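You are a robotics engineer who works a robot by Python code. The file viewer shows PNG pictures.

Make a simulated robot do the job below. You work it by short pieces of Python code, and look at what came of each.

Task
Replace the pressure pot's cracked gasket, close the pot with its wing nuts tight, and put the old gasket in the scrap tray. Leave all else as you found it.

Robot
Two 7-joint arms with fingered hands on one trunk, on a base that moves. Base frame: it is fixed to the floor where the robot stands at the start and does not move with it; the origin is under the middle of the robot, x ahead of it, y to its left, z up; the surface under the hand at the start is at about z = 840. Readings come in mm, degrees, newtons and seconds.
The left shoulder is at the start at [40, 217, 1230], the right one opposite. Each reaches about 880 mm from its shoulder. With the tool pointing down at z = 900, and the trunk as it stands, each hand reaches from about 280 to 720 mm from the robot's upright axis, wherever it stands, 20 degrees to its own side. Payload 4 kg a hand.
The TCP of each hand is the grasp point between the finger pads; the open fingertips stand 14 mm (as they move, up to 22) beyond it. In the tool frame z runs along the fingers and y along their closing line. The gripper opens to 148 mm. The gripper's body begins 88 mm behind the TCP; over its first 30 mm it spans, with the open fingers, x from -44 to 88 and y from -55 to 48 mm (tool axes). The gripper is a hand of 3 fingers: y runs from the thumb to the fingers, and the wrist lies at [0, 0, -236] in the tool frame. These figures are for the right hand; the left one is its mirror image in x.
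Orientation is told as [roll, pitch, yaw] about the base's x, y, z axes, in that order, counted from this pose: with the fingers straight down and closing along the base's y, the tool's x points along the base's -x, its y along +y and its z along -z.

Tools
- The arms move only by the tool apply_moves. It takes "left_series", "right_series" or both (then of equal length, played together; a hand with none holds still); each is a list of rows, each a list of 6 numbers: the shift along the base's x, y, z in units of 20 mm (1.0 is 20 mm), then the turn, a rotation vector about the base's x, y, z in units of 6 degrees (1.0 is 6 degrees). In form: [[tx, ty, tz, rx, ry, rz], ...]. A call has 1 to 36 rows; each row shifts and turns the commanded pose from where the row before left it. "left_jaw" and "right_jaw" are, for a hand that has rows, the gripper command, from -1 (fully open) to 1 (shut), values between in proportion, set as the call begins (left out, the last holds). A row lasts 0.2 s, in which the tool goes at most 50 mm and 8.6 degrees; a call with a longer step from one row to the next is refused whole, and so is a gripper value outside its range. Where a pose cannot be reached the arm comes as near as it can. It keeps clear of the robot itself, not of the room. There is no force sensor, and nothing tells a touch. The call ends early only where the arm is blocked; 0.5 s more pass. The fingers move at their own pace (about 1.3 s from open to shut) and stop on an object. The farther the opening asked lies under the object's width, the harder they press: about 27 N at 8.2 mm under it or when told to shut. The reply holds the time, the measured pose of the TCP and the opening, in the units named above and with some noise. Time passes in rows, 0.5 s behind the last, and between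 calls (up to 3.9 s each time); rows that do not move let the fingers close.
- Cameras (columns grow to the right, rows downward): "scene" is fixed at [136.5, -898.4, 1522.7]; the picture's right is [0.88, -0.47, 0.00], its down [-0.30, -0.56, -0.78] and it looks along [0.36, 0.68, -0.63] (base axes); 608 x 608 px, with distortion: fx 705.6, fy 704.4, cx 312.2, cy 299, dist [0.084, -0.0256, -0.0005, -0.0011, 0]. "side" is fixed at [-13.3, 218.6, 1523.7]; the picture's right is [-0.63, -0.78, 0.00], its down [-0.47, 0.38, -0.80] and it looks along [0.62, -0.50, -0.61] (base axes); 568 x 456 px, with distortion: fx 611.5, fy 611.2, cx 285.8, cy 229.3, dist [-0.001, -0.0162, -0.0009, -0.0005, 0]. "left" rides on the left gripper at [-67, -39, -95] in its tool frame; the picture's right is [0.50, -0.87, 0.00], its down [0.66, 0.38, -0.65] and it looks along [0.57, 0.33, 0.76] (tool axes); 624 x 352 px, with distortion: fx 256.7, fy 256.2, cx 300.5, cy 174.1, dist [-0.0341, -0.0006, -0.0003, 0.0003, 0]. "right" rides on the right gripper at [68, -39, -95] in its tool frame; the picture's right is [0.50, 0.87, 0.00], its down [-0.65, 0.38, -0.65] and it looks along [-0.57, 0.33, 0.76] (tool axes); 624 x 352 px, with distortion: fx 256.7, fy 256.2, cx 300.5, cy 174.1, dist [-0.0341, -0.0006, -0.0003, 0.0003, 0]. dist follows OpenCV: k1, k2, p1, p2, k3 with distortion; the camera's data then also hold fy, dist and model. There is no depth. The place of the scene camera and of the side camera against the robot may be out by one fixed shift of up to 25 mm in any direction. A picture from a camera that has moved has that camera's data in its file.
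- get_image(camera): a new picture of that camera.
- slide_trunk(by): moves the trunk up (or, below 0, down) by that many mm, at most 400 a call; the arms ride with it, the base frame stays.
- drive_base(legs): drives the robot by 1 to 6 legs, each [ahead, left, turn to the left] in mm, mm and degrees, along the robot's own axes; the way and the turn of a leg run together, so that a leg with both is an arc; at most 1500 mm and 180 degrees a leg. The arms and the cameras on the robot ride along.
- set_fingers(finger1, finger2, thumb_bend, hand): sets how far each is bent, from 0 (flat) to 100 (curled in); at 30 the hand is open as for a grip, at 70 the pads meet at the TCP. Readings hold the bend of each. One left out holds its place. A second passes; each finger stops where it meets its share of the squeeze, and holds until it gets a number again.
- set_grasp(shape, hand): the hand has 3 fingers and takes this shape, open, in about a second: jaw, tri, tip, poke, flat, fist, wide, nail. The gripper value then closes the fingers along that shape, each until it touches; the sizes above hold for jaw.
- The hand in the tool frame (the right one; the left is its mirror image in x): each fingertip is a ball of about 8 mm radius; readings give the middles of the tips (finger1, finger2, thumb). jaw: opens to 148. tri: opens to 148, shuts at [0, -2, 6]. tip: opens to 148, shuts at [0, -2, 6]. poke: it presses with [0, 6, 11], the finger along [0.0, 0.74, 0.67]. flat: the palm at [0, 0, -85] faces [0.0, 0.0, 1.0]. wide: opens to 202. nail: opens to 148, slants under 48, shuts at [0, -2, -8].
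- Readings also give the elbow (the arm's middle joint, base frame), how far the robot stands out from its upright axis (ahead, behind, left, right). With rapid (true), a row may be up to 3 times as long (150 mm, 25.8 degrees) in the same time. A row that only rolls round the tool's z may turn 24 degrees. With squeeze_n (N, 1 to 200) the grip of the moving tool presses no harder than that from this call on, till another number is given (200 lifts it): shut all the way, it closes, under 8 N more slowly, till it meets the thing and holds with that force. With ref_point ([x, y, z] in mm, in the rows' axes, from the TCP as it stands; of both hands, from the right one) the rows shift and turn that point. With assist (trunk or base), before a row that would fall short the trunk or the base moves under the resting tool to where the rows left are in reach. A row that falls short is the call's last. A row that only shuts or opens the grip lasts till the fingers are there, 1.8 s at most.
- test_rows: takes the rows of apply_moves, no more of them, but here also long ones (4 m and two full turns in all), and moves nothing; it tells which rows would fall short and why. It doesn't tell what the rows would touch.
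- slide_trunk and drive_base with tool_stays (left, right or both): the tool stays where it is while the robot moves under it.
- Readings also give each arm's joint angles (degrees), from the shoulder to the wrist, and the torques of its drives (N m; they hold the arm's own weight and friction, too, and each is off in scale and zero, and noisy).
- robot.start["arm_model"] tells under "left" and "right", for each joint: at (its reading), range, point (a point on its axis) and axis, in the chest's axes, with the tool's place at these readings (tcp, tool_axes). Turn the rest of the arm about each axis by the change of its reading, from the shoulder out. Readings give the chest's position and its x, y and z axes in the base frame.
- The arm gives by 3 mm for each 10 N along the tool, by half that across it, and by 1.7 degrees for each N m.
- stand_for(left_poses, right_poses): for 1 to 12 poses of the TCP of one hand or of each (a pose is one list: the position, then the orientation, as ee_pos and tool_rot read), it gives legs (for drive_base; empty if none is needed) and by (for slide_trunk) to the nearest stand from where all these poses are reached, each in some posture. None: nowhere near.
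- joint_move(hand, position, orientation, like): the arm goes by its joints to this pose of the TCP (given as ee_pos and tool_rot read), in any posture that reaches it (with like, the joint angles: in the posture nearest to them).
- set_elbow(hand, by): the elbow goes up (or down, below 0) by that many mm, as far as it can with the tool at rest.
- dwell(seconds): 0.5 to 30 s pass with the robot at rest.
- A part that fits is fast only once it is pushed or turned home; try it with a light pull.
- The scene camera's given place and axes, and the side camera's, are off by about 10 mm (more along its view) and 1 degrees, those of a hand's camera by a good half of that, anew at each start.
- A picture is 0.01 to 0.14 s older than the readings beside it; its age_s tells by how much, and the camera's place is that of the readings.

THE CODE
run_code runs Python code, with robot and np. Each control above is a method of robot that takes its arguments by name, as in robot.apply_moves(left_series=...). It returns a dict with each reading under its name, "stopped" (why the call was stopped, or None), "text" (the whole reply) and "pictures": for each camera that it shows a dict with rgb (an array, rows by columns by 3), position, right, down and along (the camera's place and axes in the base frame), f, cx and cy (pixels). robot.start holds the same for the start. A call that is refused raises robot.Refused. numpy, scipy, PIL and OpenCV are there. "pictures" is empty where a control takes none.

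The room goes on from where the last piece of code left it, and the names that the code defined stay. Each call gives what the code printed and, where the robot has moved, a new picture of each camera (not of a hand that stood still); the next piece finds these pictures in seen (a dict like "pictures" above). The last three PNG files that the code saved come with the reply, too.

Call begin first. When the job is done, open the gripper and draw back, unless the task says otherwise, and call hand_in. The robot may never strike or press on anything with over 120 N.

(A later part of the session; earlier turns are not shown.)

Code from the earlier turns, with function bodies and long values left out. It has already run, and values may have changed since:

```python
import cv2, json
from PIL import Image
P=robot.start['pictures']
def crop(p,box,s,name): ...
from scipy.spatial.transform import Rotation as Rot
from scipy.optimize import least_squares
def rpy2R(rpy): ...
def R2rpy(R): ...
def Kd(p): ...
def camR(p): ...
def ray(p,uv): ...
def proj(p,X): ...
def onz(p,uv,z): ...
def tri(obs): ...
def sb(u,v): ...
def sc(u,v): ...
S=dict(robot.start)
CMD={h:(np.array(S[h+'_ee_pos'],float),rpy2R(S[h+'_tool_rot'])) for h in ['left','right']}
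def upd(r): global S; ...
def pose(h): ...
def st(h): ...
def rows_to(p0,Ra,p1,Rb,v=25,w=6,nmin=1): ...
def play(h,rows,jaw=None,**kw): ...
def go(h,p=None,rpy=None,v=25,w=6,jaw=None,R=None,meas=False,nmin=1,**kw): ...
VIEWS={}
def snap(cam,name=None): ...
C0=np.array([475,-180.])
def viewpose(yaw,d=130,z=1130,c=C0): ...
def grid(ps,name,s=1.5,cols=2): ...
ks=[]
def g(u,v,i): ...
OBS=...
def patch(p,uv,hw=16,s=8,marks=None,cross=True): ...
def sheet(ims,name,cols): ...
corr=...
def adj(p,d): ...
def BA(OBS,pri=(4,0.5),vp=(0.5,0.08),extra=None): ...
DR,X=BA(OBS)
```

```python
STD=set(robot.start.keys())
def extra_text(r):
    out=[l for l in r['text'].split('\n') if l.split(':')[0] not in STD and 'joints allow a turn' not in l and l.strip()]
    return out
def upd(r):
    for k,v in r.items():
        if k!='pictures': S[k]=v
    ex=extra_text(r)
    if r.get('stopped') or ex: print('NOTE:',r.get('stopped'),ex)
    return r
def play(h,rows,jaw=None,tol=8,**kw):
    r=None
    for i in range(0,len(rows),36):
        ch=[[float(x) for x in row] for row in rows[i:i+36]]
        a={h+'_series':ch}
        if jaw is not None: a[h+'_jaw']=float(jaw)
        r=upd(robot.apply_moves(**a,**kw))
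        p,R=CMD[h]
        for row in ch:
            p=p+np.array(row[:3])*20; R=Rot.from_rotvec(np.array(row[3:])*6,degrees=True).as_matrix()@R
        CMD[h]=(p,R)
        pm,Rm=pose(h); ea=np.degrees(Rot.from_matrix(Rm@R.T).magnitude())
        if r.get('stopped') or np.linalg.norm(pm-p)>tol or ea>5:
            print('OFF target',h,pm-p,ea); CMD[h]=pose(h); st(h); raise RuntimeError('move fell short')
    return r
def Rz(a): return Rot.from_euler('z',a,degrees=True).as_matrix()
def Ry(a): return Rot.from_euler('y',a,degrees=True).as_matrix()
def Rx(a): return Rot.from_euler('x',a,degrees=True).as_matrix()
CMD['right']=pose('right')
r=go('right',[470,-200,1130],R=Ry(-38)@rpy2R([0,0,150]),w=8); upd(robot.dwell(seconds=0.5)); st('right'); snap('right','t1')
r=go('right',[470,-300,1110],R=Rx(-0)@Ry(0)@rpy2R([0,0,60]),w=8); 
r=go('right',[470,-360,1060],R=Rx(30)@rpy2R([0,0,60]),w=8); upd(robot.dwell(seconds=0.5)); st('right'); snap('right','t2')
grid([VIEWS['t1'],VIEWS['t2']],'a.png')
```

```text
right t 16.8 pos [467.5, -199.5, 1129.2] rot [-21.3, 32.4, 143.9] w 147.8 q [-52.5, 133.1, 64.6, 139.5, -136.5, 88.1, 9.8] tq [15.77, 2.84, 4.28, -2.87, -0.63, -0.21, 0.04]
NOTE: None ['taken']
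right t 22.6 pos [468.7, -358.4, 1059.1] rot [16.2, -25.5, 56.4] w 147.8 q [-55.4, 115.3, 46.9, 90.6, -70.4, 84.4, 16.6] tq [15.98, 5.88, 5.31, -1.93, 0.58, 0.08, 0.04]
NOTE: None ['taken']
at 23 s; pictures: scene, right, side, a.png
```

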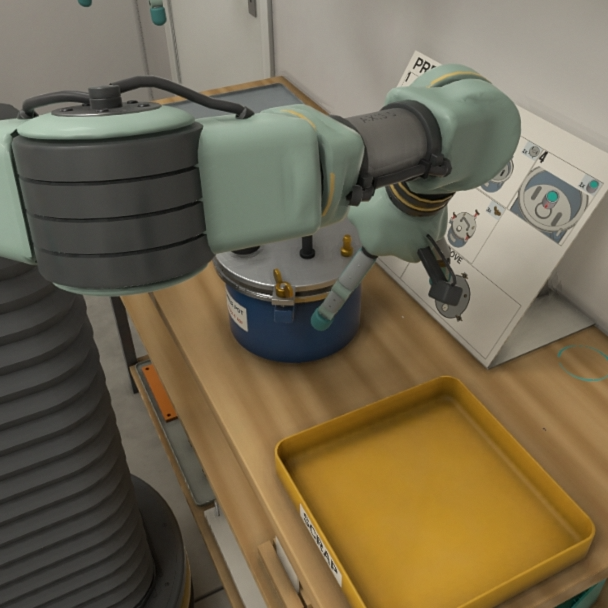

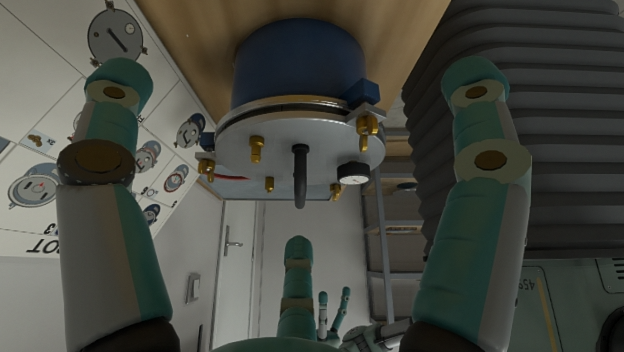

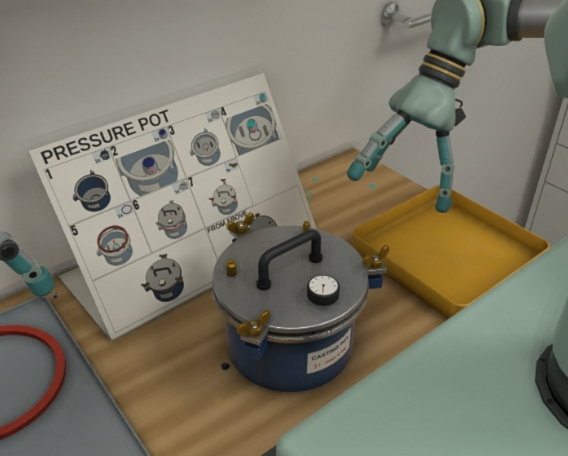

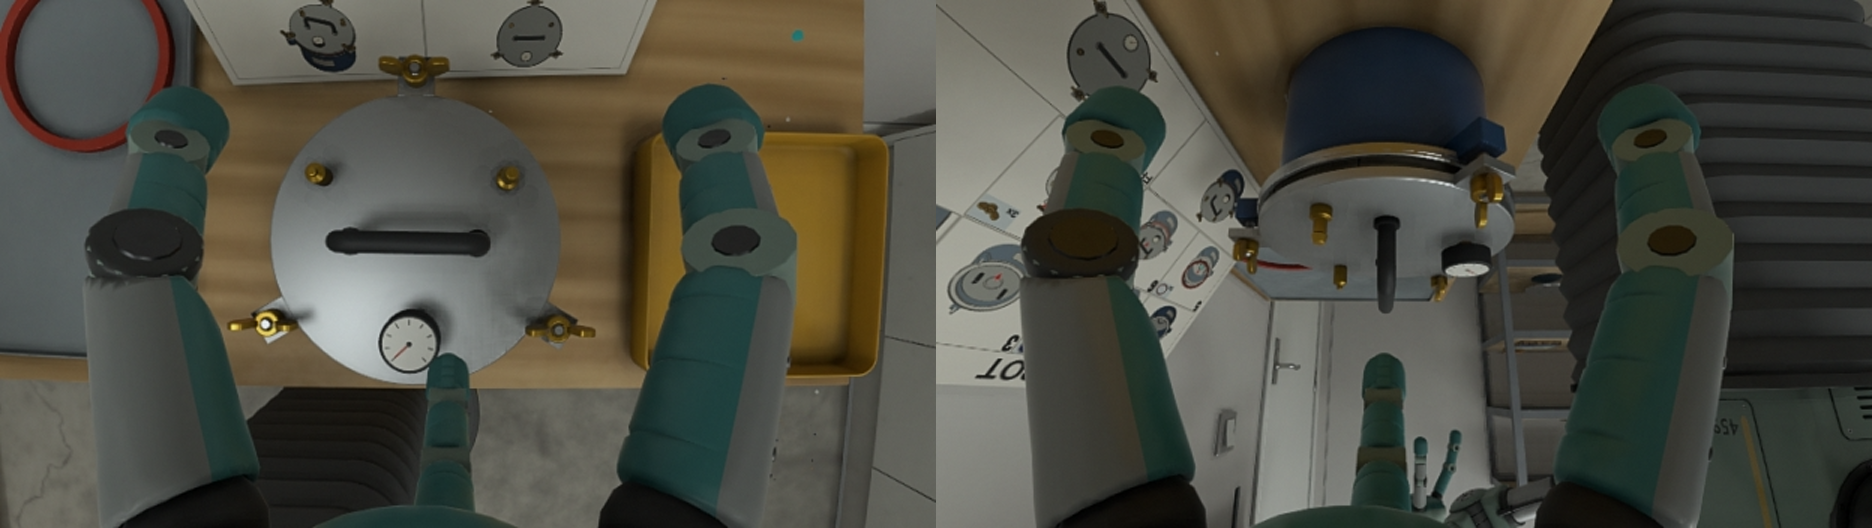

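```python
def extra_text(r):
    return [l for l in r['text'].split('\n') if l.split(':')[0] not in STD and 'joints allow a turn' not in l and l.strip() and l!='taken']
def cal(p):
    return adj(p,DR) if p.get('cam')=='right' else (adj(p,DL) if p.get('cam')=='left' and 'DL' in globals() else p)
pr={k:dict(zip('RLFG',proj(cal(VIEWS[k]),[X[n] for n in 'RLFG']))) for k in ['t1','t2']}
print(pr)
sheet([patch(VIEWS[k],pr[k][n],20,8) for k in pr for n in 'RLFG'],'a.png',4)
crop(VIEWS['t2'],(180,0,420,220),5,'b.png')
```

```text
{'t1': {'R': array([371.68, 221.43]), 'L': array([176.77, 216.96]), 'F': array([276.08,  45.49]), 'G': array([271.99, 230.54])}, 't2': {'R': array([366.75, 131.53]), 'L': array([335.08, 190.71]), 'F': array([206.28, 169.78]), 'G': array([353.4, 179.4])}}
at 23 s; pictures: a.png, b.png
```

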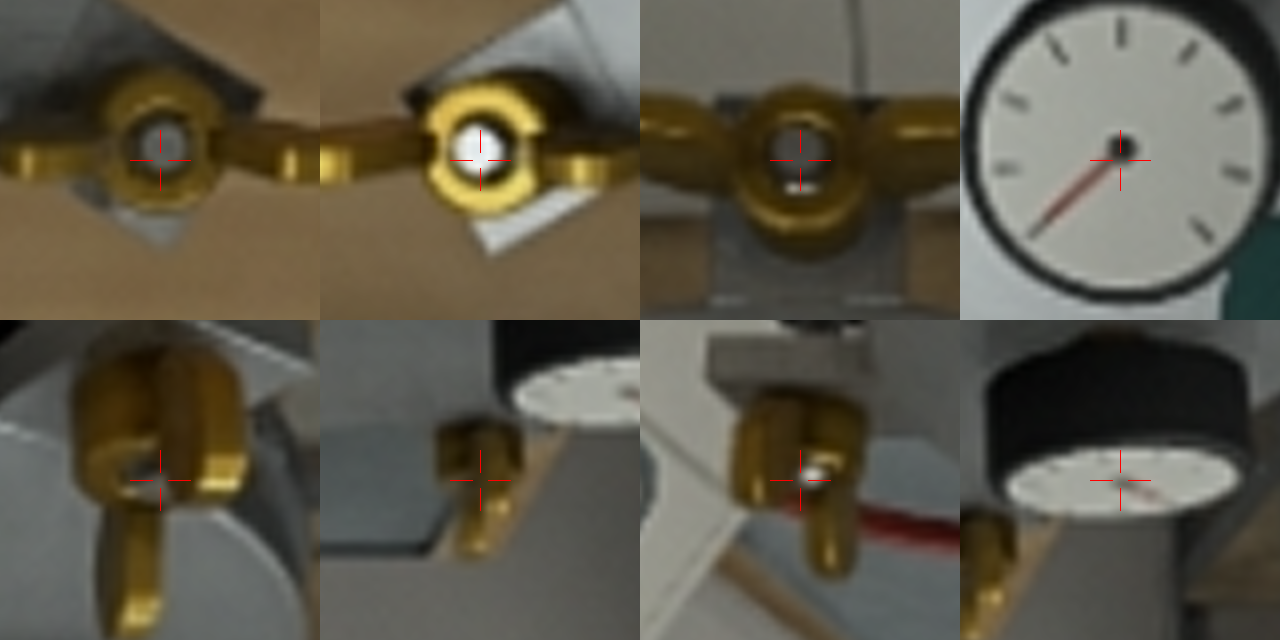

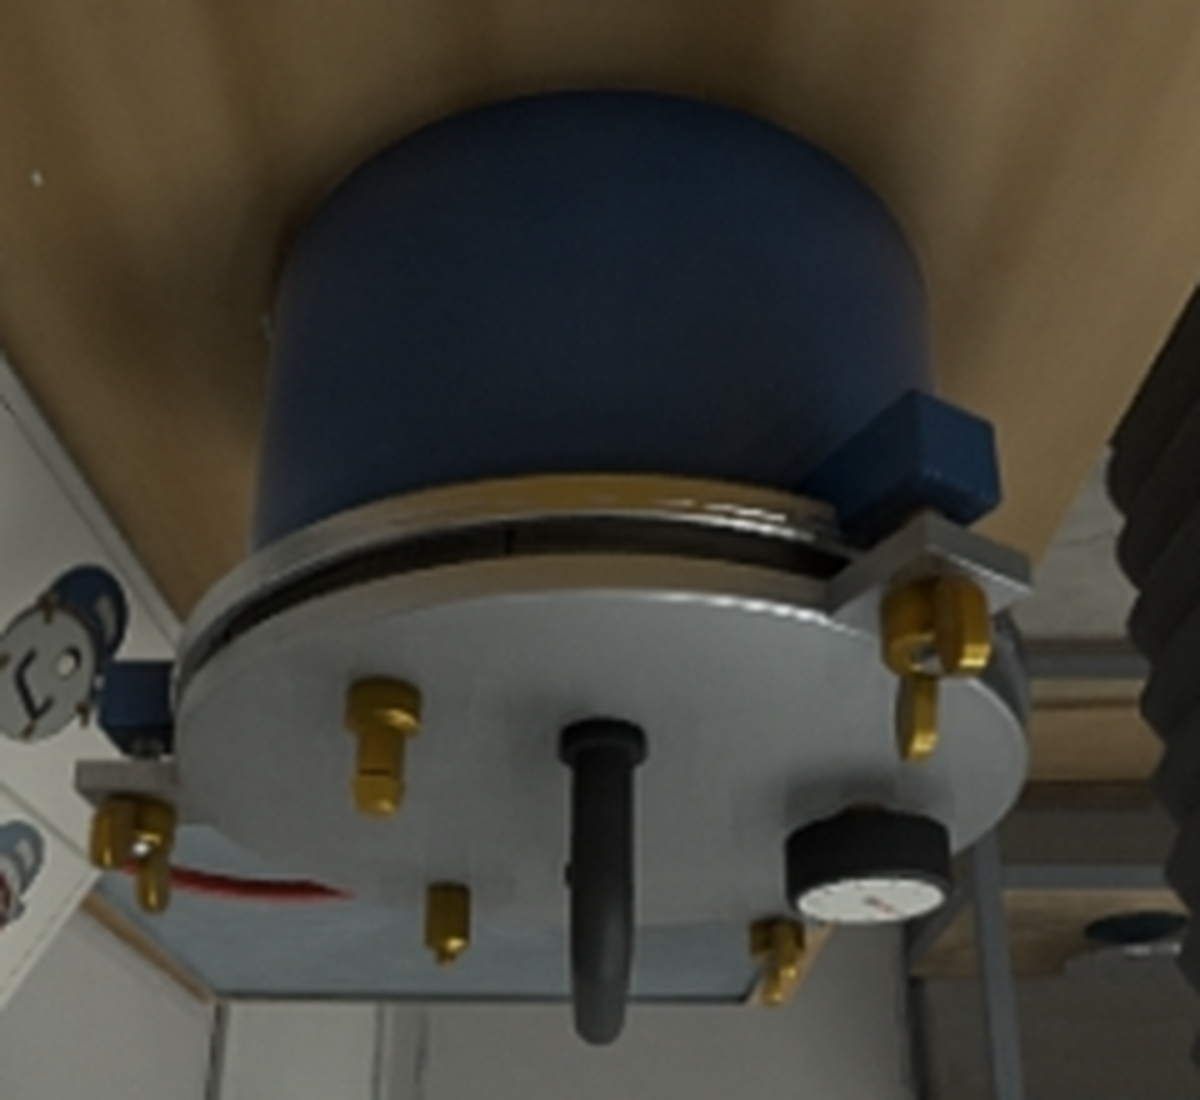

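```python
OBS['t1']={n:tuple(pr['t1'][n]+c) for n,c in dict(R=(.25,-1.6),L=(-.1,-1.4),F=(0,-1),G=(.25,-1.4)).items()}
OBS['t2']={n:tuple(pr['t2'][n]+c) for n,c in dict(R=(-1.2,.9),F=(.7,0),G=(.4,.1)).items()}
def bright(p,uv,r=4):
    im=p['rgb'].astype(float)[...,2]; u,v=int(round(uv[0])),int(round(uv[1])); w=im[v-r:v+r+1,u-r:u+r+1]; w=np.clip(w-np.median(w)-0.4*(w.max()-np.median(w)),0,None)
    yy,xx=np.mgrid[v-r:v+r+1,u-r:u+r+1]; return ((w*xx).sum()/w.sum(),(w*yy).sum()/w.sum())
OBS['t1']['T']=bright(VIEWS['t1'],g(490,111,0)); OBS['t2']['T']=bright(VIEWS['t2'],(187,35)); OBS['c90']['T']=bright(VIEWS['c90'],g(358,563,2))
DR,X=BA(OBS,vp=(0.7,0.08))
def cb(u,v): return (180+(u+.5)/5-.5,(v+.5)/5-.5)
def onplane(p,uv,n,pt):
    o,v=ray(p,uv); n=np.array(n,float); return o+v*(n@(np.array(pt)-o))/(n@v)
t1=cal(VIEWS['t1']);t2=cal(VIEWS['t2'])
print('R far wing top',tri([(t2,cb(916,757)),(t1,(pr['t1']['R'][0]+(28-160)/8,pr['t1']['R'][1]))]))
print('R near wing top',tri([(t2,cb(968,670)),(t1,(pr['t1']['R'][0]+(305-160)/8,pr['t1']['R'][1]+.4))]))
print('F ear top/bottom',onplane(t2,cb(78,793),[0,1,0],X['F']+[0,-12,0]),onplane(t2,cb(78,762),[0,1,0],X['F']+[0,-12,0]))
for u,v in [(378,64),(449,63),(227,326),(299,326),(524,331),(596,332)]: print(onz(t1,g(u,v,0),998))
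for u,v in [(326,241),(490,243),(410,231),(410,253)]: print('handle',onz(t1,g(u,v,0),1025))
print('handle top',onplane(t2,cb(598,1044),[0,1,0],[470,-135,0]),'base',onplane(t2,cb(602,720),[0,1,0],[470,-230,0]))
sheet([patch(VIEWS['t1'],pr['t1'][n],32,7) for n in 'RLF'],'a.png',3)
```

```text
c-30 [-0.08  0.36  0.15 -0.16 -0.13 -0.42 -0.06 -0.  ] [-0.29 -0.28  0.04 -0.04  0.01  0.03]
c30 [-0.05 -0.19 -0.11  0.09  0.1   0.36 -0.24 -0.03] [-0.92  0.27 -0.08  0.03  0.06  0.02]
c90 [-0.14 -0.25 -0.03  0.4   0.13 -0.1   0.06 -0.46 -0.02  0.49] [ 0.02 -0.24  0.65  0.05 -0.01  0.05]
c150 [-0.24  0.26  0.01 -0.09  0.23 -0.4   0.03  0.35] [ 0.28 -0.03 -0.19  0.02  0.   -0.06]
r1 [ 0.05  0.24 -0.44 -0.08  0.3   0.23  0.34 -0.34] [ 0.84  0.02  0.5   0.02 -0.04  0.03]
t1 [-0.07  0.13 -0.05  0.2  -0.13  0.37 -0.07  0.11  0.47 -1.18] [-0.1   0.22 -0.69 -0.08 -0.03  0.01]
t2 [ 0.44 -0.15 -0.43  0.44 -0.77  0.24  0.69 -0.44] [ 0.25  0.06 -0.3   0.02  0.02 -0.09]
d [ 2.78  0.65 -2.59  0.27  0.62 -0.18] sd [0.91 1.04 2.99 0.14 0.18 0.24]
F [ 586.44 -175.84  994.08] [1.11 0.68 1.2 ]
G [ 403.11 -172.09 1006.81] [0.89 0.56 1.29]
L [413.52 -70.89 993.61] [0.97 1.29 1.34]
R [ 409.26 -272.97  994.78] [0.91 0.98 1.21]
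T [ 607.32 -238.39  837.45] [1.47 0.88 2.07]
R far wing top (array([ 409.47, -253.83, 1004.07]), array([0.53, 0.53]))
R near wing top (array([ 408.66, -288.23, 1003.89]), array([0.7, 0.7]))
F ear top/bottom [ 597.63 -187.84  982.67] [ 598.74 -187.84  974.35]
[ 586.73 -152.57  998.  ]
[ 586.87 -199.15  998.  ]
[412.82 -46.54 998.  ]
[413.04 -96.67 998.  ]
[ 409.53 -248.9   998.  ]
[ 408.57 -297.56  998.  ]
handle [ 470.57 -125.5  1025.  ]
handle [ 468.98 -223.39 1025.  ]
handle [ 476.29 -175.9  1025.  ]
handle [ 463.19 -175.78 1025.  ]
handle top [ 470.73 -135.   1034.77] base [ 468.57 -230.    984.48]
at 23 s; pictures: a.png
```

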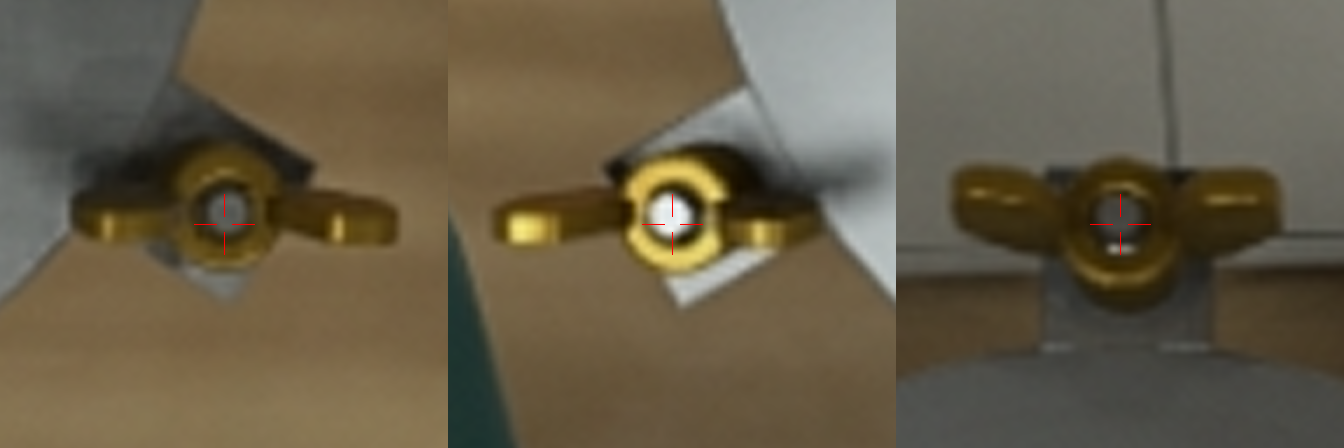

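```python
r=go('right',[430,-320,1100],[0,0,90],w=8)
r=go('right',[X['R'][0],X['R'][1],1070],[0,0,89]); st('right'); print([l for l in r['text'].split('\n') if 'allow' in l])
Z=[[0]*6]
ims=[]
for shp in ['jaw','tip','nail']:
    upd(robot.set_grasp(shape=shp,hand='right'))
    for j in [0,0.5,0.75,1]:
        play('right',Z,jaw=j); print(shp,j,S['right_grip_width'],S['right_bend'],S['right_fingertips'],S['right_ee_pos'])
        if j in (0.5,1):
            p=snap('right','f_%s_%s'%(shp,j)); q=snap('side'); 
            ims.append(np.hstack([p['rgb'],cv2.resize(q['rgb'][50:270,270:490],(352,352))]))
    play('right',Z,jaw=0)
sheet(ims,'a.png',2)
```

```text
right t 26.4 pos [407.3, -271.8, 1069.3] rot [0.1, 0.2, 88.9] w 147.8 q [-42.8, 132.7, 41.4, 121.3, -90.8, 79.4, 34.9] tq [15.54, 4.15, 4.18, -3.3, -0.02, 0.07, 0.0]
["right joints allow a turn about the tool's z of: [130.0, -200.0]"]
jaw 0 73.7 [50.0, 50.0, 50.0] [[39.1, 22.1, 5.1], [-38.6, 21.7, 5.5], [-0.1, -45.3, 5.9]] [407.3, -271.9, 1069.2]
jaw 0.5 35.0 [61.0, 61.0, 61.0] [[21.7, 11.8, 5.2], [-22.4, 12.6, 6.0], [0.3, -26.0, 5.9]] [407.3, -271.9, 1069.2]
jaw 0.75 19.2 [66.0, 66.0, 65.0] [[13.1, 9.1, 4.7], [-13.9, 8.6, 5.9], [0.3, -16.6, 5.3]] [407.3, -271.9, 1069.2]
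jaw 1 0.0 [71.0, 71.0, 70.0] [[5.4, 4.3, 5.9], [-5.1, 3.9, 6.0], [0.3, -4.9, 5.1]] [407.3, -271.9, 1069.2]
tip 0 73.4 [51.0, 50.0, 50.0] [[38.2, 21.9, 6.0], [-38.9, 22.2, 5.8], [0.1, -45.2, 6.7]] [407.3, -271.9, 1069.2]
tip 0.5 37.8 [60.0, 60.0, 59.0] [[21.9, 12.7, 5.0], [-21.1, 13.7, 6.2], [0.2, -26.0, 6.2]] [407.3, -271.9, 1069.2]
tip 0.75 18.3 [65.0, 65.0, 65.0] [[15.3, 9.7, 4.6], [-13.9, 7.9, 6.5], [-0.5, -16.6, 4.9]] [407.3, -271.9, 1069.2]
tip 1 0.1 [71.0, 70.0, 70.0] [[5.3, 3.7, 4.8], [-5.3, 3.6, 6.9], [-0.3, -4.4, 5.9]] [407.3, -271.9, 1069.2]
nail 0 71.8 [53.0, 53.0, 51.0] [[33.4, 19.5, 4.8], [-34.0, 18.5, 6.1], [0.8, -43.4, 5.7]] [407.3, -271.9, 1069.2]
nail 0.5 36.0 [65.0, 65.0, 53.0] [[21.5, 13.1, -9.6], [-21.8, 12.7, -8.3], [0.0, -26.2, -7.7]] [407.3, -271.9, 1069.2]
nail 0.75 16.7 [71.0, 72.0, 58.0] [[13.2, 8.0, -9.1], [-13.2, 6.5, -9.7], [0.2, -16.2, -9.9]] [407.3, -271.9, 1069.2]
nail 1 0.0 [75.0, 75.0, 84.0] [[5.1, 3.0, -7.5], [-6.1, 2.7, -8.0], [-0.7, -5.2, -9.2]] [407.3, -271.9, 1069.2]
at 51 s; pictures: scene, right, side, a.png
```

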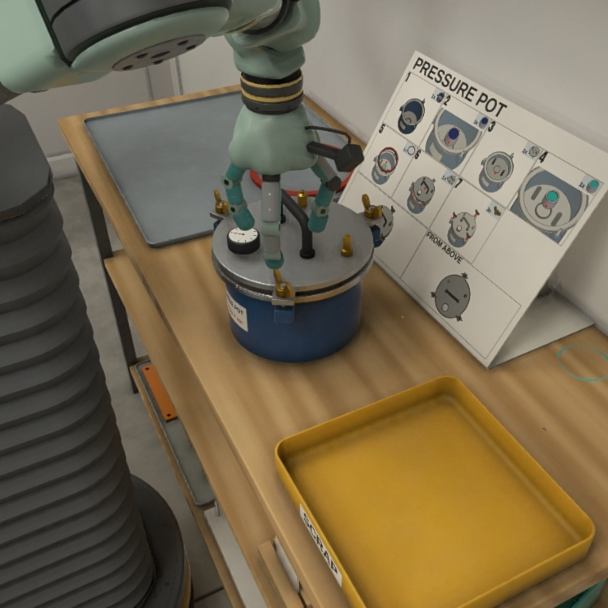

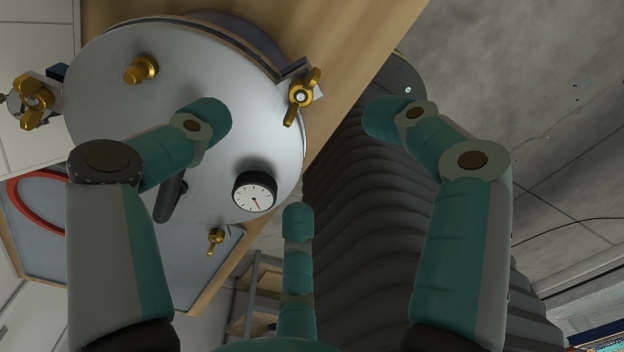

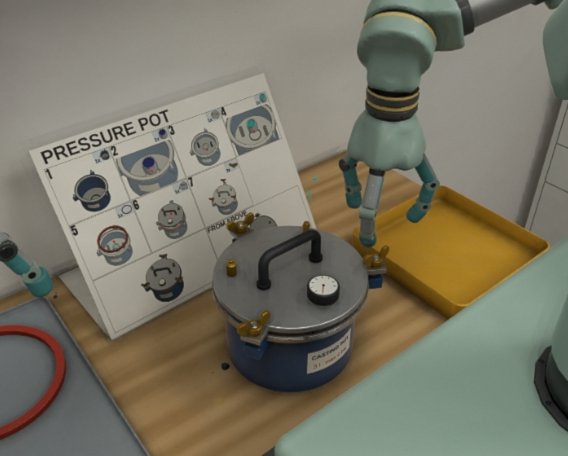

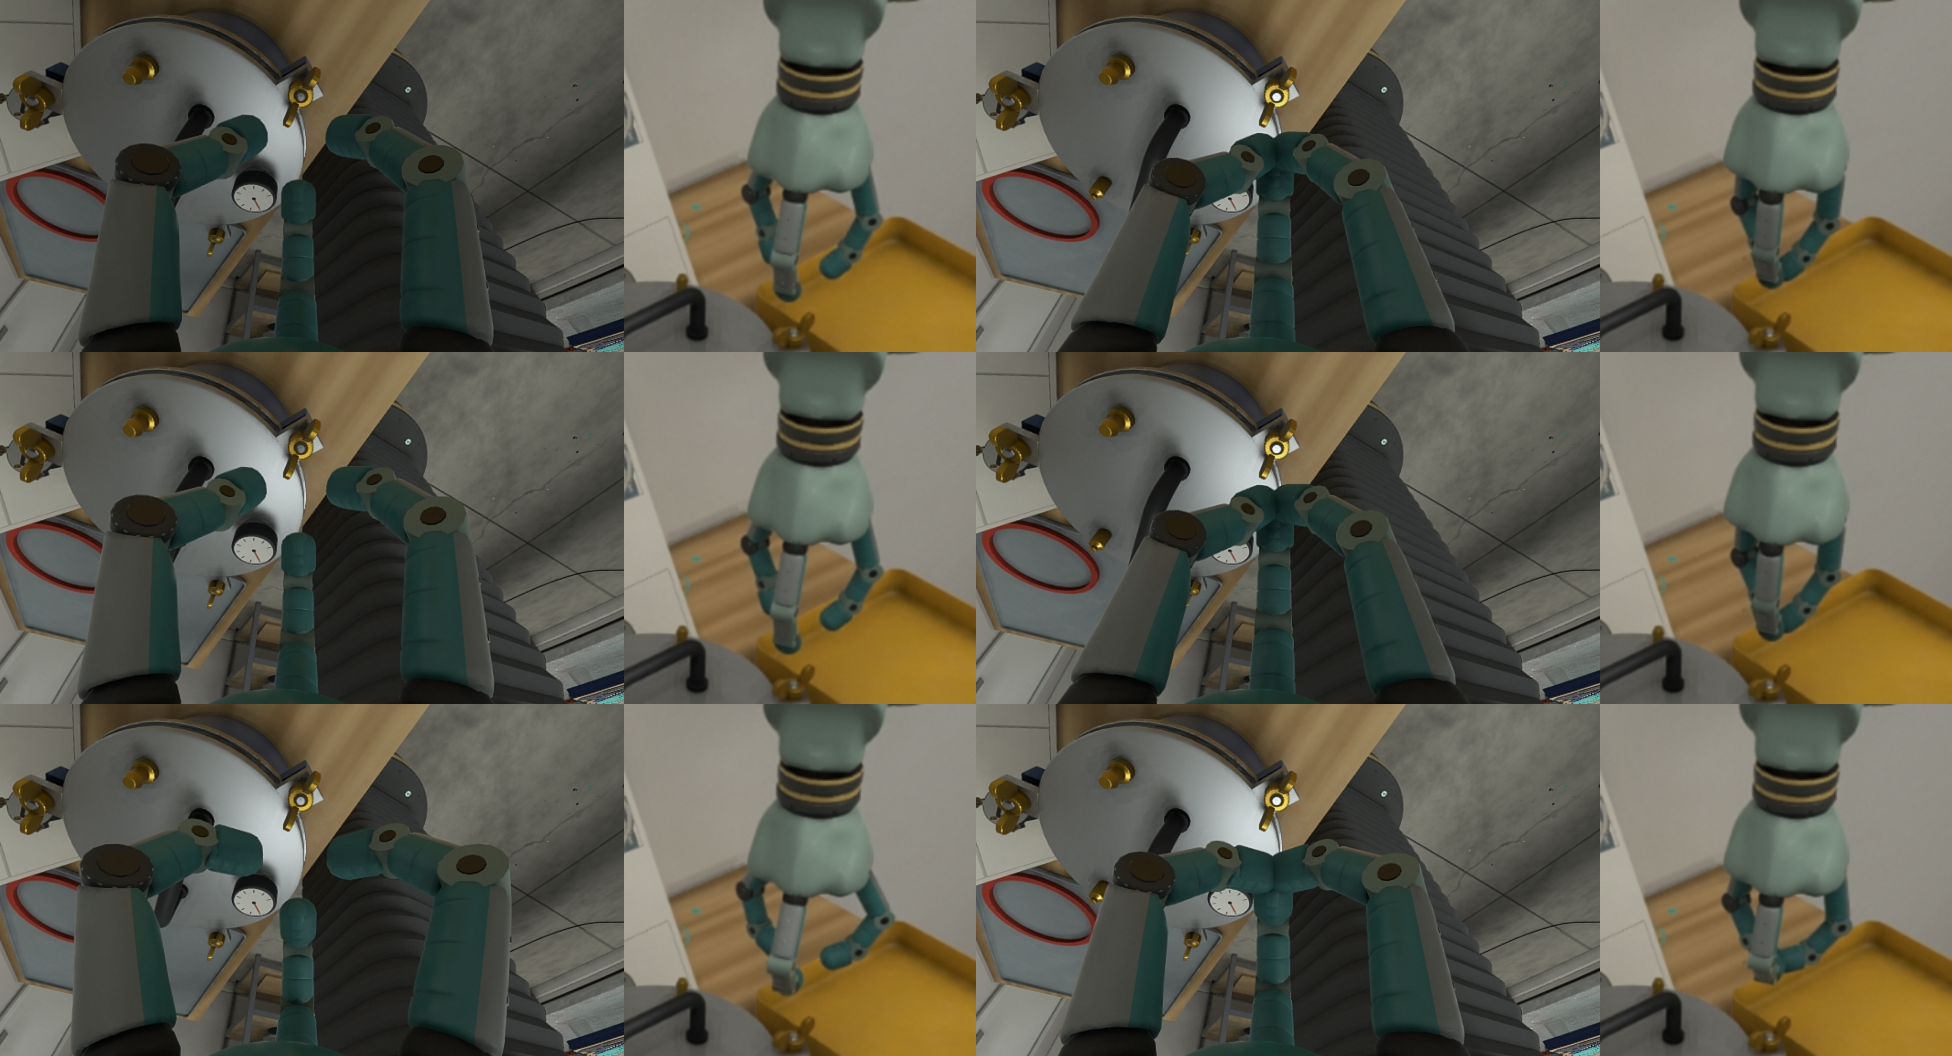

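```python
upd(robot.set_grasp(shape='jaw',hand='right'))
def toolcam(p):
    q=cal(p); t,R=p['tool']; o=dict(q)
    o['position']=R.T@(q['position']-t); o['right'],o['down'],o['along']=camR(q)@R; return o
TCs=[toolcam(v) for k,v in VIEWS.items() if v.get('cam')=='right' and not k.startswith('f_')]
TC=dict(TCs[0]); TC['position']=np.mean([t['position'] for t in TCs],0)
Rm=Rot.from_matrix([camR(t) for t in TCs]).mean().as_matrix(); TC['right'],TC['down'],TC['along']=Rm
print(TC['position'],Rm)
for nm,uv in [('PIP .5',(147,162)),('DIP .5',(231,140)),('PIP shut',(1181-976,173)),('DIP shut',(1248-976,157)),('PIP open',(95,160)),('DIP open',(114,92))]:
    print(nm,onplane(TC,uv,[1,0,0],[10,0,0]))
def draw(p,pts,name=None,s=3,box=None,circ=None,col=(255,0,0)):
    im=cv2.resize(p['rgb'],None,fx=s,fy=s,interpolation=cv2.INTER_CUBIC)
    for i,u in enumerate(pts):
        c=(int(round((u[0]+.5)*s)),int(round((u[1]+.5)*s))); cv2.circle(im,c,2,col,-1)
        if circ is not None: cv2.circle(im,c,int(circ[i]*s),col,1)
    if box: im=im[box[1]*s:box[3]*s,box[0]*s:box[2]*s]
    if name: Image.fromarray(im).save(name)
    return im
ims=[]
for k in ['f_jaw_0.5','f_jaw_1']:
    p=VIEWS[k]; tp=p['tips']; ims.append(draw(p,list(proj(TC,tp))+list(proj(cal(p),[X['R']]))+list(proj(TC,[[0,0,6]])),s=4,box=(190,60,420,240),circ=list(8*256/np.linalg.norm(tp-TC['position'],axis=1))+[1,1]))
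sheet(ims,'a.png',2)
```

```text
[ 69.79 -36.67 -97.05] [[ 0.49  0.87  0.01]
 [-0.65  0.37 -0.66]
 [-0.57  0.32  0.75]]
PIP .5 [ 10.   -52.69 -41.51]
DIP .5 [ 10.   -33.44 -16.15]
PIP shut [ 10.   -37.24 -37.36]
DIP shut [ 10.   -16.42 -15.65]
PIP open [ 10.   -63.04 -47.13]
DIP open [ 10.   -73.75 -17.58]
at 52 s; pictures: scene, right, side, a.png
```

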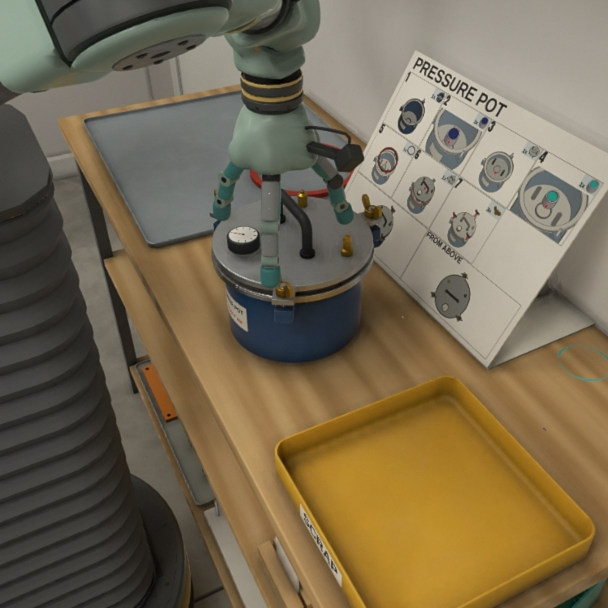

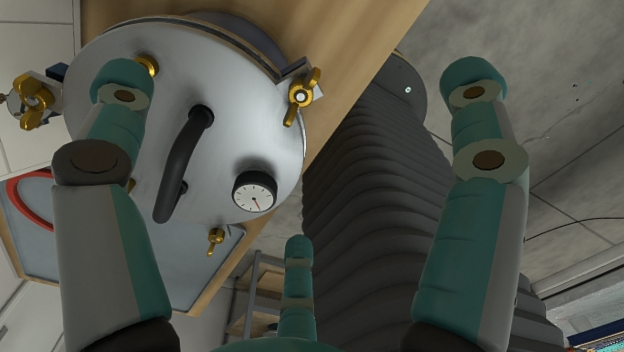

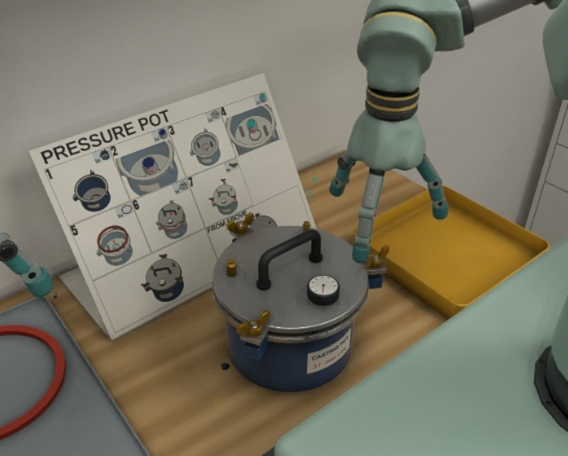

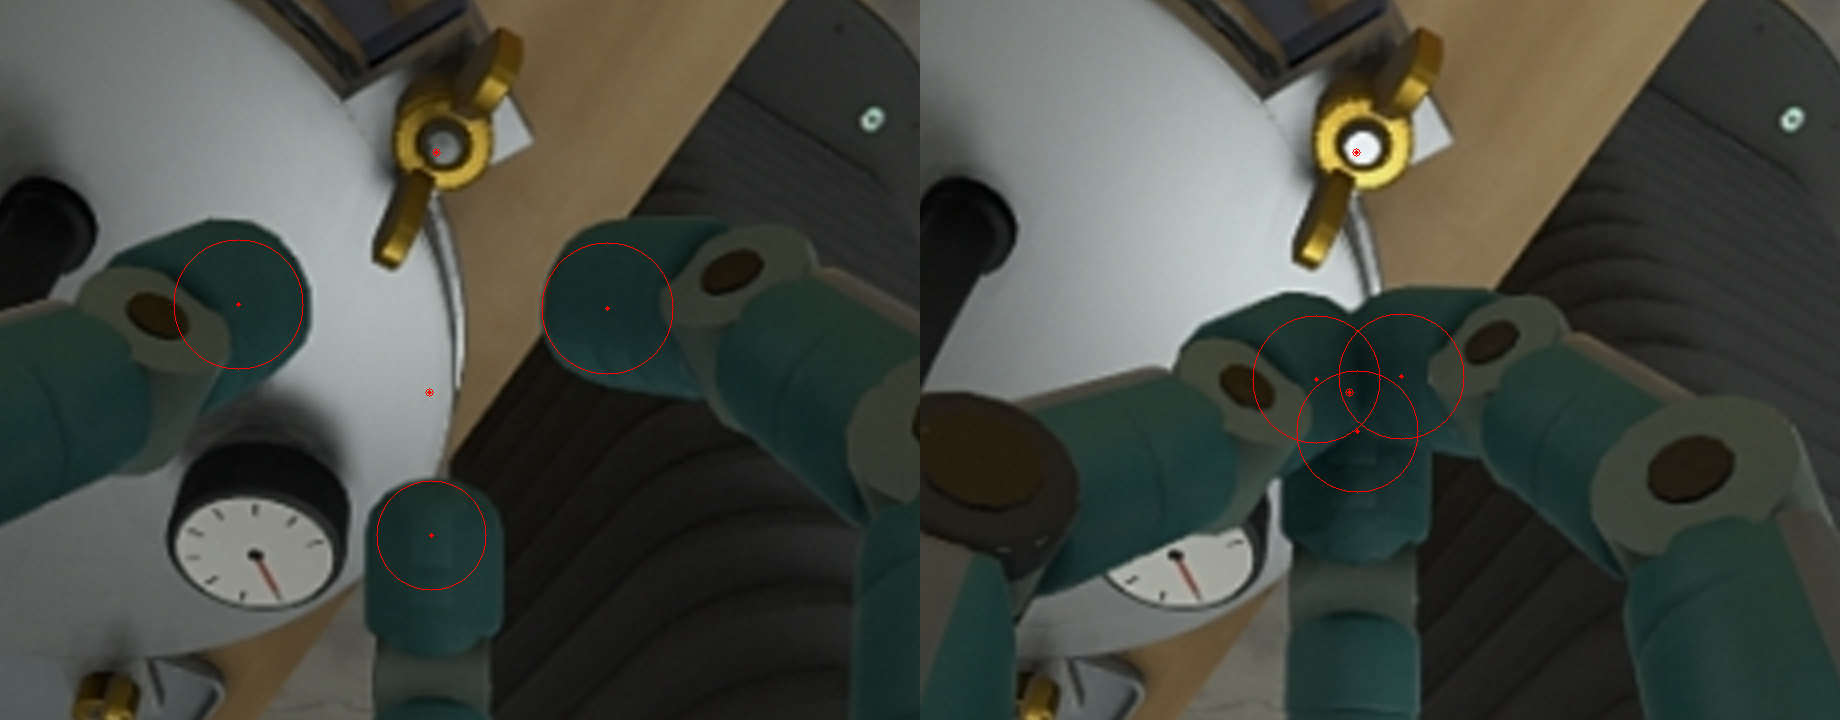

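```python
def fine(h,p,R=None,n=2,tol=0.6,**kw):
    p=np.array(p,float)
    for i in range(n):
        pm,Rm=pose(h); e=p-pm
        rv=np.zeros(3) if R is None else Rot.from_matrix(R@Rm.T).as_rotvec(degrees=True)
        if np.linalg.norm(e)<tol and np.linalg.norm(rv)<0.4: break
        play(h,[list(e/20)+list(rv/6),[0]*6],**kw)
def roll(h,deg,dz=0,step=20,jaw=None,**kw):
    n=int(np.ceil(abs(deg)/step))
    return play(h,[[0,0,dz/n/20,0,0,deg/n/6]]*n,jaw,**kw)
def zoomT(p,c=(298,150),hw=60,s=5,marks=None): return patch(p,c,hw,s,marks,cross=False)
play('right',Z,jaw=0.4)
go('right',[X['R'][0],X['R'][1],1026],[0,0,89],v=15); fine('right',[X['R'][0],X['R'][1],1026],rpy2R([0,0,89]))
ims=[]
for i,a in enumerate([0,90,90]):
    if a: roll('right',a,step=8)
    upd(robot.dwell(seconds=0.5)); st('right'); p=snap('right','ax%d'%i)
    t,R=p['tool']; c=proj(TC,[[0,0,t[2]-X['R'][2]]])[0]; print(c,proj(cal(p),[X['R']]))
    ims.append(patch(p,(298,126),40,7,[c]))
sheet(ims,'a.png',3)
```

```text
right t 57.2 pos [408.9, -272.8, 1026.7] rot [-0.2, -0.2, 88.9] w 45.5 q [-48.0, 132.4, 39.5, 122.5, -94.8, 73.3, 39.5] tq [16.41, 4.05, 4.37, -2.14, -0.01, -0.02, 0.06]
[297.56 130.44] [[299.54 130.29]]
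right t 60.7 pos [408.9, -273.3, 1026.9] rot [0.1, -0.1, 179.0] w 45.5 q [-47.6, 133.6, 38.1, 122.4, -94.0, 72.0, -50.2] tq [16.48, 3.89, 4.31, -2.54, 0.07, -0.05, 0.07]
[297.56 130.26] [[298.2  131.74]]
right t 64.1 pos [409.1, -272.9, 1026.7] rot [-0.1, -0.2, -90.8] w 45.5 q [-46.2, 134.3, 36.3, 122.5, -92.6, 70.3, -140.5] tq [16.11, 4.27, 4.2, -2.19, 0.1, -0.03, 0.09]
[297.56 130.44] [[299.07 132.54]]
at 64 s; pictures: scene, right, side, a.png
```

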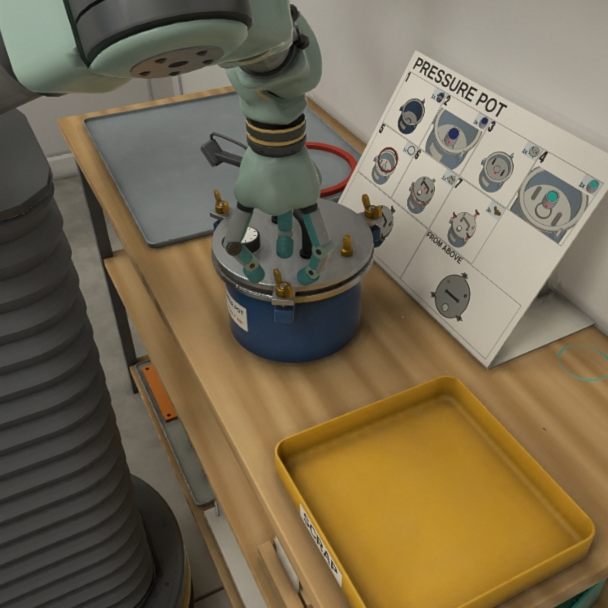

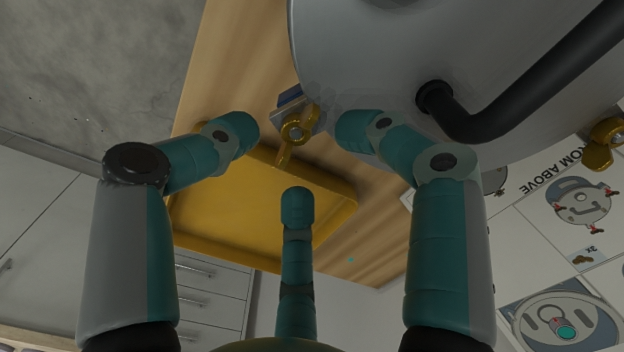

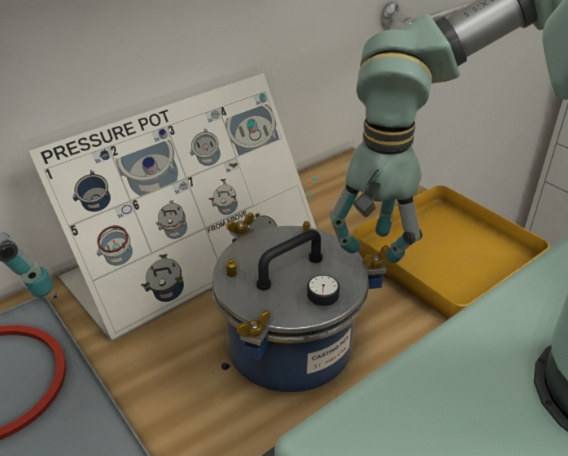

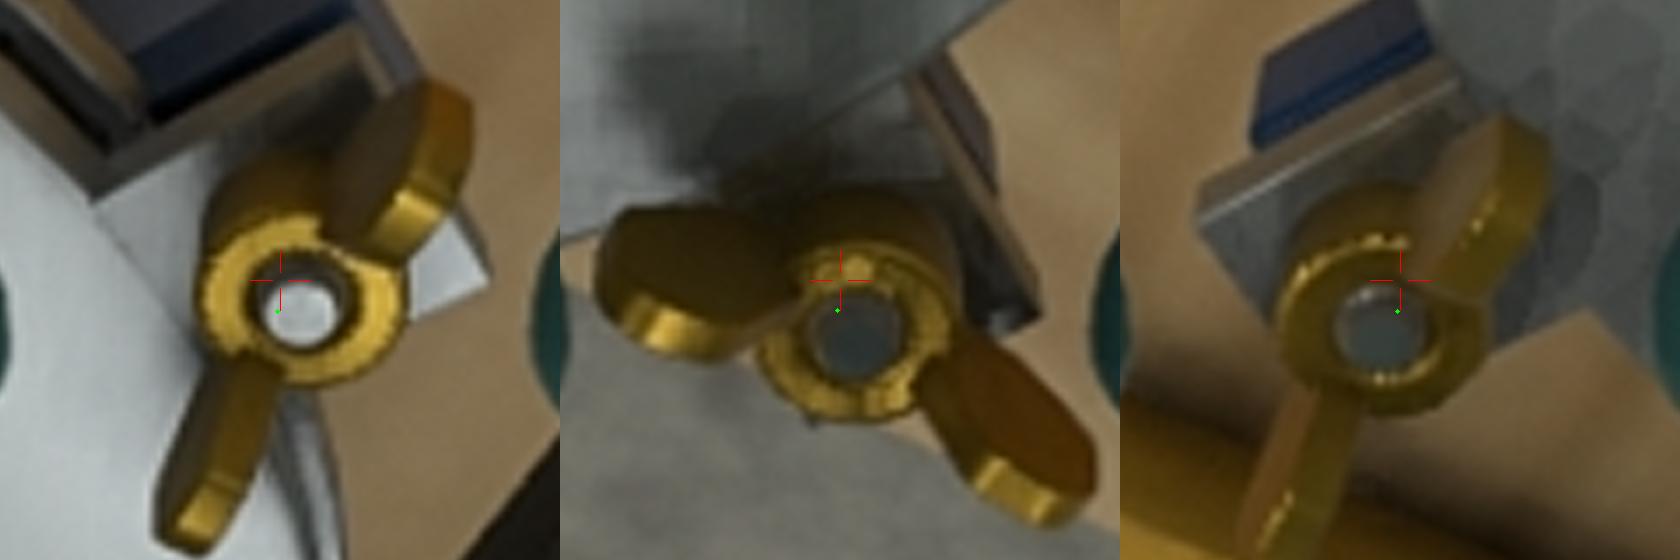

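```python
OBS['ax0']={'R':(300.9,130.9)};OBS['ax1']={'R':(299.9,134.7)};OBS['ax2']={'R':(295.3,133.9)}
roll('right',-180)
NP={'R':np.array([408.0,-274.7])}
fine('right',[*NP['R'],1026],rpy2R([0,0,89]),tol=0.3,n=1); st('right')
play('right',[[0,0,-27/4/20,0,0,0]]*4); st('right')
p0=snap('right')
play('right',Z,jaw=1,squeeze_n=20); play('right',Z*3); st('right'); print(S['right_fingertips'],S['right_bend'])
p1=snap('right')
sheet([patch(p,(298,160),70,6,cross=False) for p in (p0,p1)],'a.png',2)
```

```text
right t 66.9 pos [408.9, -275.5, 1027.0] rot [0.0, 0.0, 89.4] w 45.5 q [-48.2, 132.2, 39.6, 122.8, -95.3, 73.4, 39.3] tq [16.77, 3.66, 4.4, -1.99, 0.07, 0.03, 0.0]
right t 68.3 pos [408.8, -274.8, 999.0] rot [0.1, 0.0, 89.4] w 45.5 q [-51.8, 132.5, 38.5, 123.0, -98.2, 69.9, 42.4] tq [17.03, 3.44, 4.08, -1.3, -0.12, -0.1, 0.03]
right t 71.0 pos [408.5, -277.1, 998.5] rot [0.1, 0.0, 89.4] w 15.9 q [-51.9, 132.5, 38.4, 123.0, -98.3, 69.8, 42.5] tq [17.76, 3.68, 5.21, -1.75, 0.12, -0.6, 0.06]
[[11.4, 7.7, 6.7], [-12.2, 7.5, 4.2], [-0.2, -15.1, 4.4]] [67.0, 67.0, 66.0]
at 71 s; pictures: scene, right, side, a.png
```

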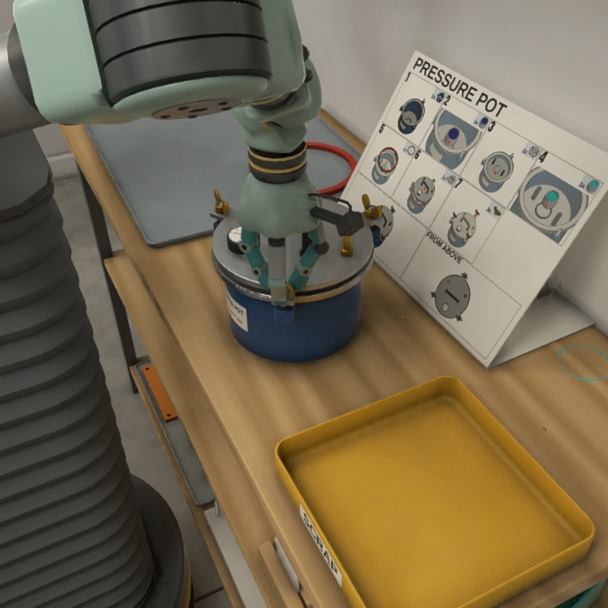

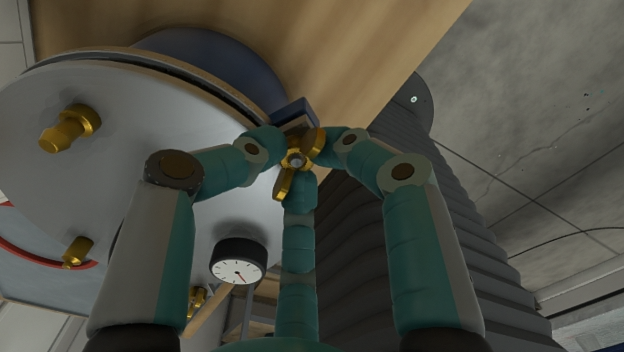

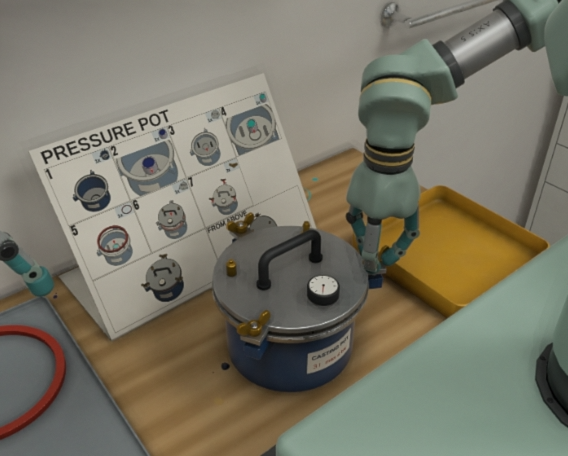

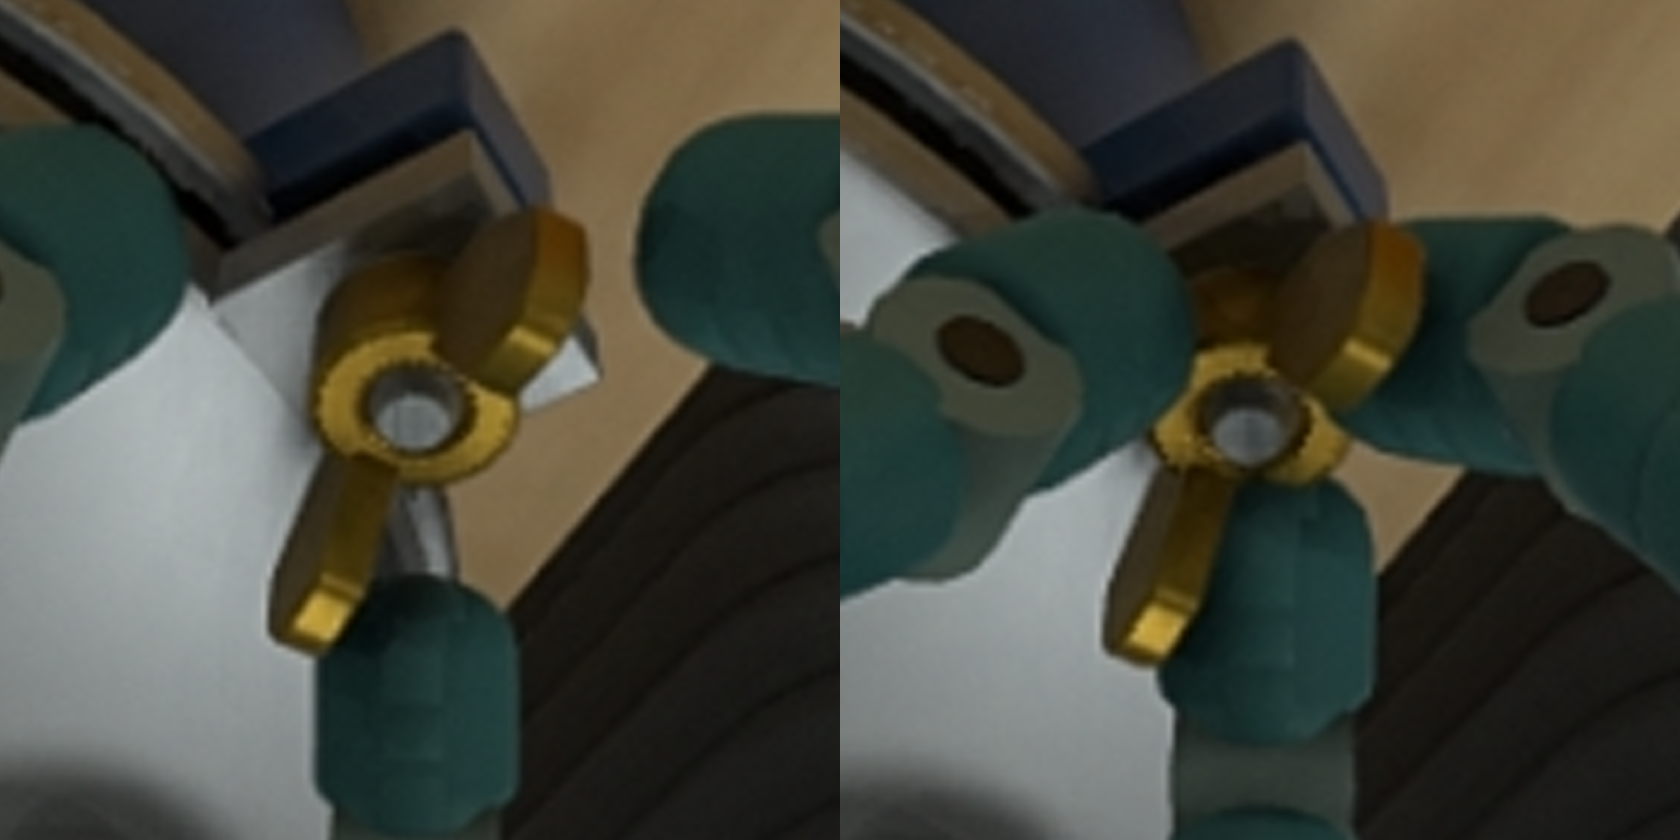

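```python
def shift(ref,cur,box,r=14):
    a=cv2.cvtColor(ref['rgb'],cv2.COLOR_RGB2GRAY).astype(np.float32); b=cv2.cvtColor(cur['rgb'],cv2.COLOR_RGB2GRAY).astype(np.float32)
    x0,y0,x1,y1=box; m=cv2.matchTemplate(b[y0-r:y1+r,x0-r:x1+r],a[y0:y1,x0:x1],cv2.TM_CCOEFF_NORMED)
    _,mx,_,(i,j)=cv2.minMaxLoc(m)
    def sub(a,b,c): return 0.5*(a-c)/(a-2*b+c) if a-2*b+c else 0
    di=sub(*m[j,i-1:i+2]) if 0<i<2*r else 0; dj=sub(*m[j-1:j+2,i]) if 0<j<2*r else 0
    return np.array([i+di-r,j+dj-r,mx])
def potshift():
    a=snap('side');b=snap('scene')
    print('pot px: side label',shift(P['side'],a,(300,338,356,380)),'side lugL',shift(P['side'],a,(238,342,272,364)),'scene label',shift(P['scene'],b,(224,296,254,336)))
ims=[]
for i in range(4):
    roll('right',10,step=5); st('right'); print(S['right_fingertips']); ims.append(patch(snap('right'),(298,160),60,4,cross=False))
potshift(); sheet(ims,'a.png',4)
```

```text
right t 72.0 pos [408.1, -276.7, 998.5] rot [-0.3, 0.2, 99.2] w 15.9 q [-52.0, 132.6, 38.4, 123.4, -99.0, 69.7, 33.4] tq [18.56, 4.1, 5.23, -2.59, -0.16, -0.64, -0.01]
[[10.6, 8.3, 6.0], [-12.7, 6.1, 4.0], [-0.2, -15.1, 4.4]]
right t 73.0 pos [406.9, -276.3, 997.6] rot [0.1, 0.1, 109.1] w 16.1 q [-51.7, 133.1, 37.7, 123.2, -98.1, 69.1, 23.4] tq [19.75, 4.32, 5.74, -2.77, -0.56, -0.97, -0.12]
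[[9.4, 10.4, 5.0], [-12.4, 6.1, 4.4], [0.0, -14.2, 5.1]]
right t 74.0 pos [407.2, -276.3, 998.1] rot [0.3, 0.2, 118.7] w 16.2 q [-51.2, 133.5, 36.9, 123.2, -97.6, 68.4, 13.7] tq [19.43, 4.02, 5.89, -2.7, -0.48, -1.29, -0.2]
[[8.6, 11.7, 4.7], [-11.0, 6.7, 3.4], [0.2, -15.0, 4.6]]
right t 75.0 pos [406.4, -275.7, 998.4] rot [0.2, 0.3, 128.8] w 15.6 q [-51.0, 133.3, 37.2, 123.4, -97.8, 69.0, 3.7] tq [19.72, 4.41, 5.7, -3.67, -1.1, -0.91, -0.03]
[[11.9, 6.6, 6.5], [-7.3, 9.7, 3.5], [-0.2, -16.1, 5.5]]
pot px: side label [0. 0. 1.] side lugL [-0.07 -0.03  0.99] scene label [0.03 0.01 1.  ]
at 75 s; pictures: scene, right, side, a.png
```

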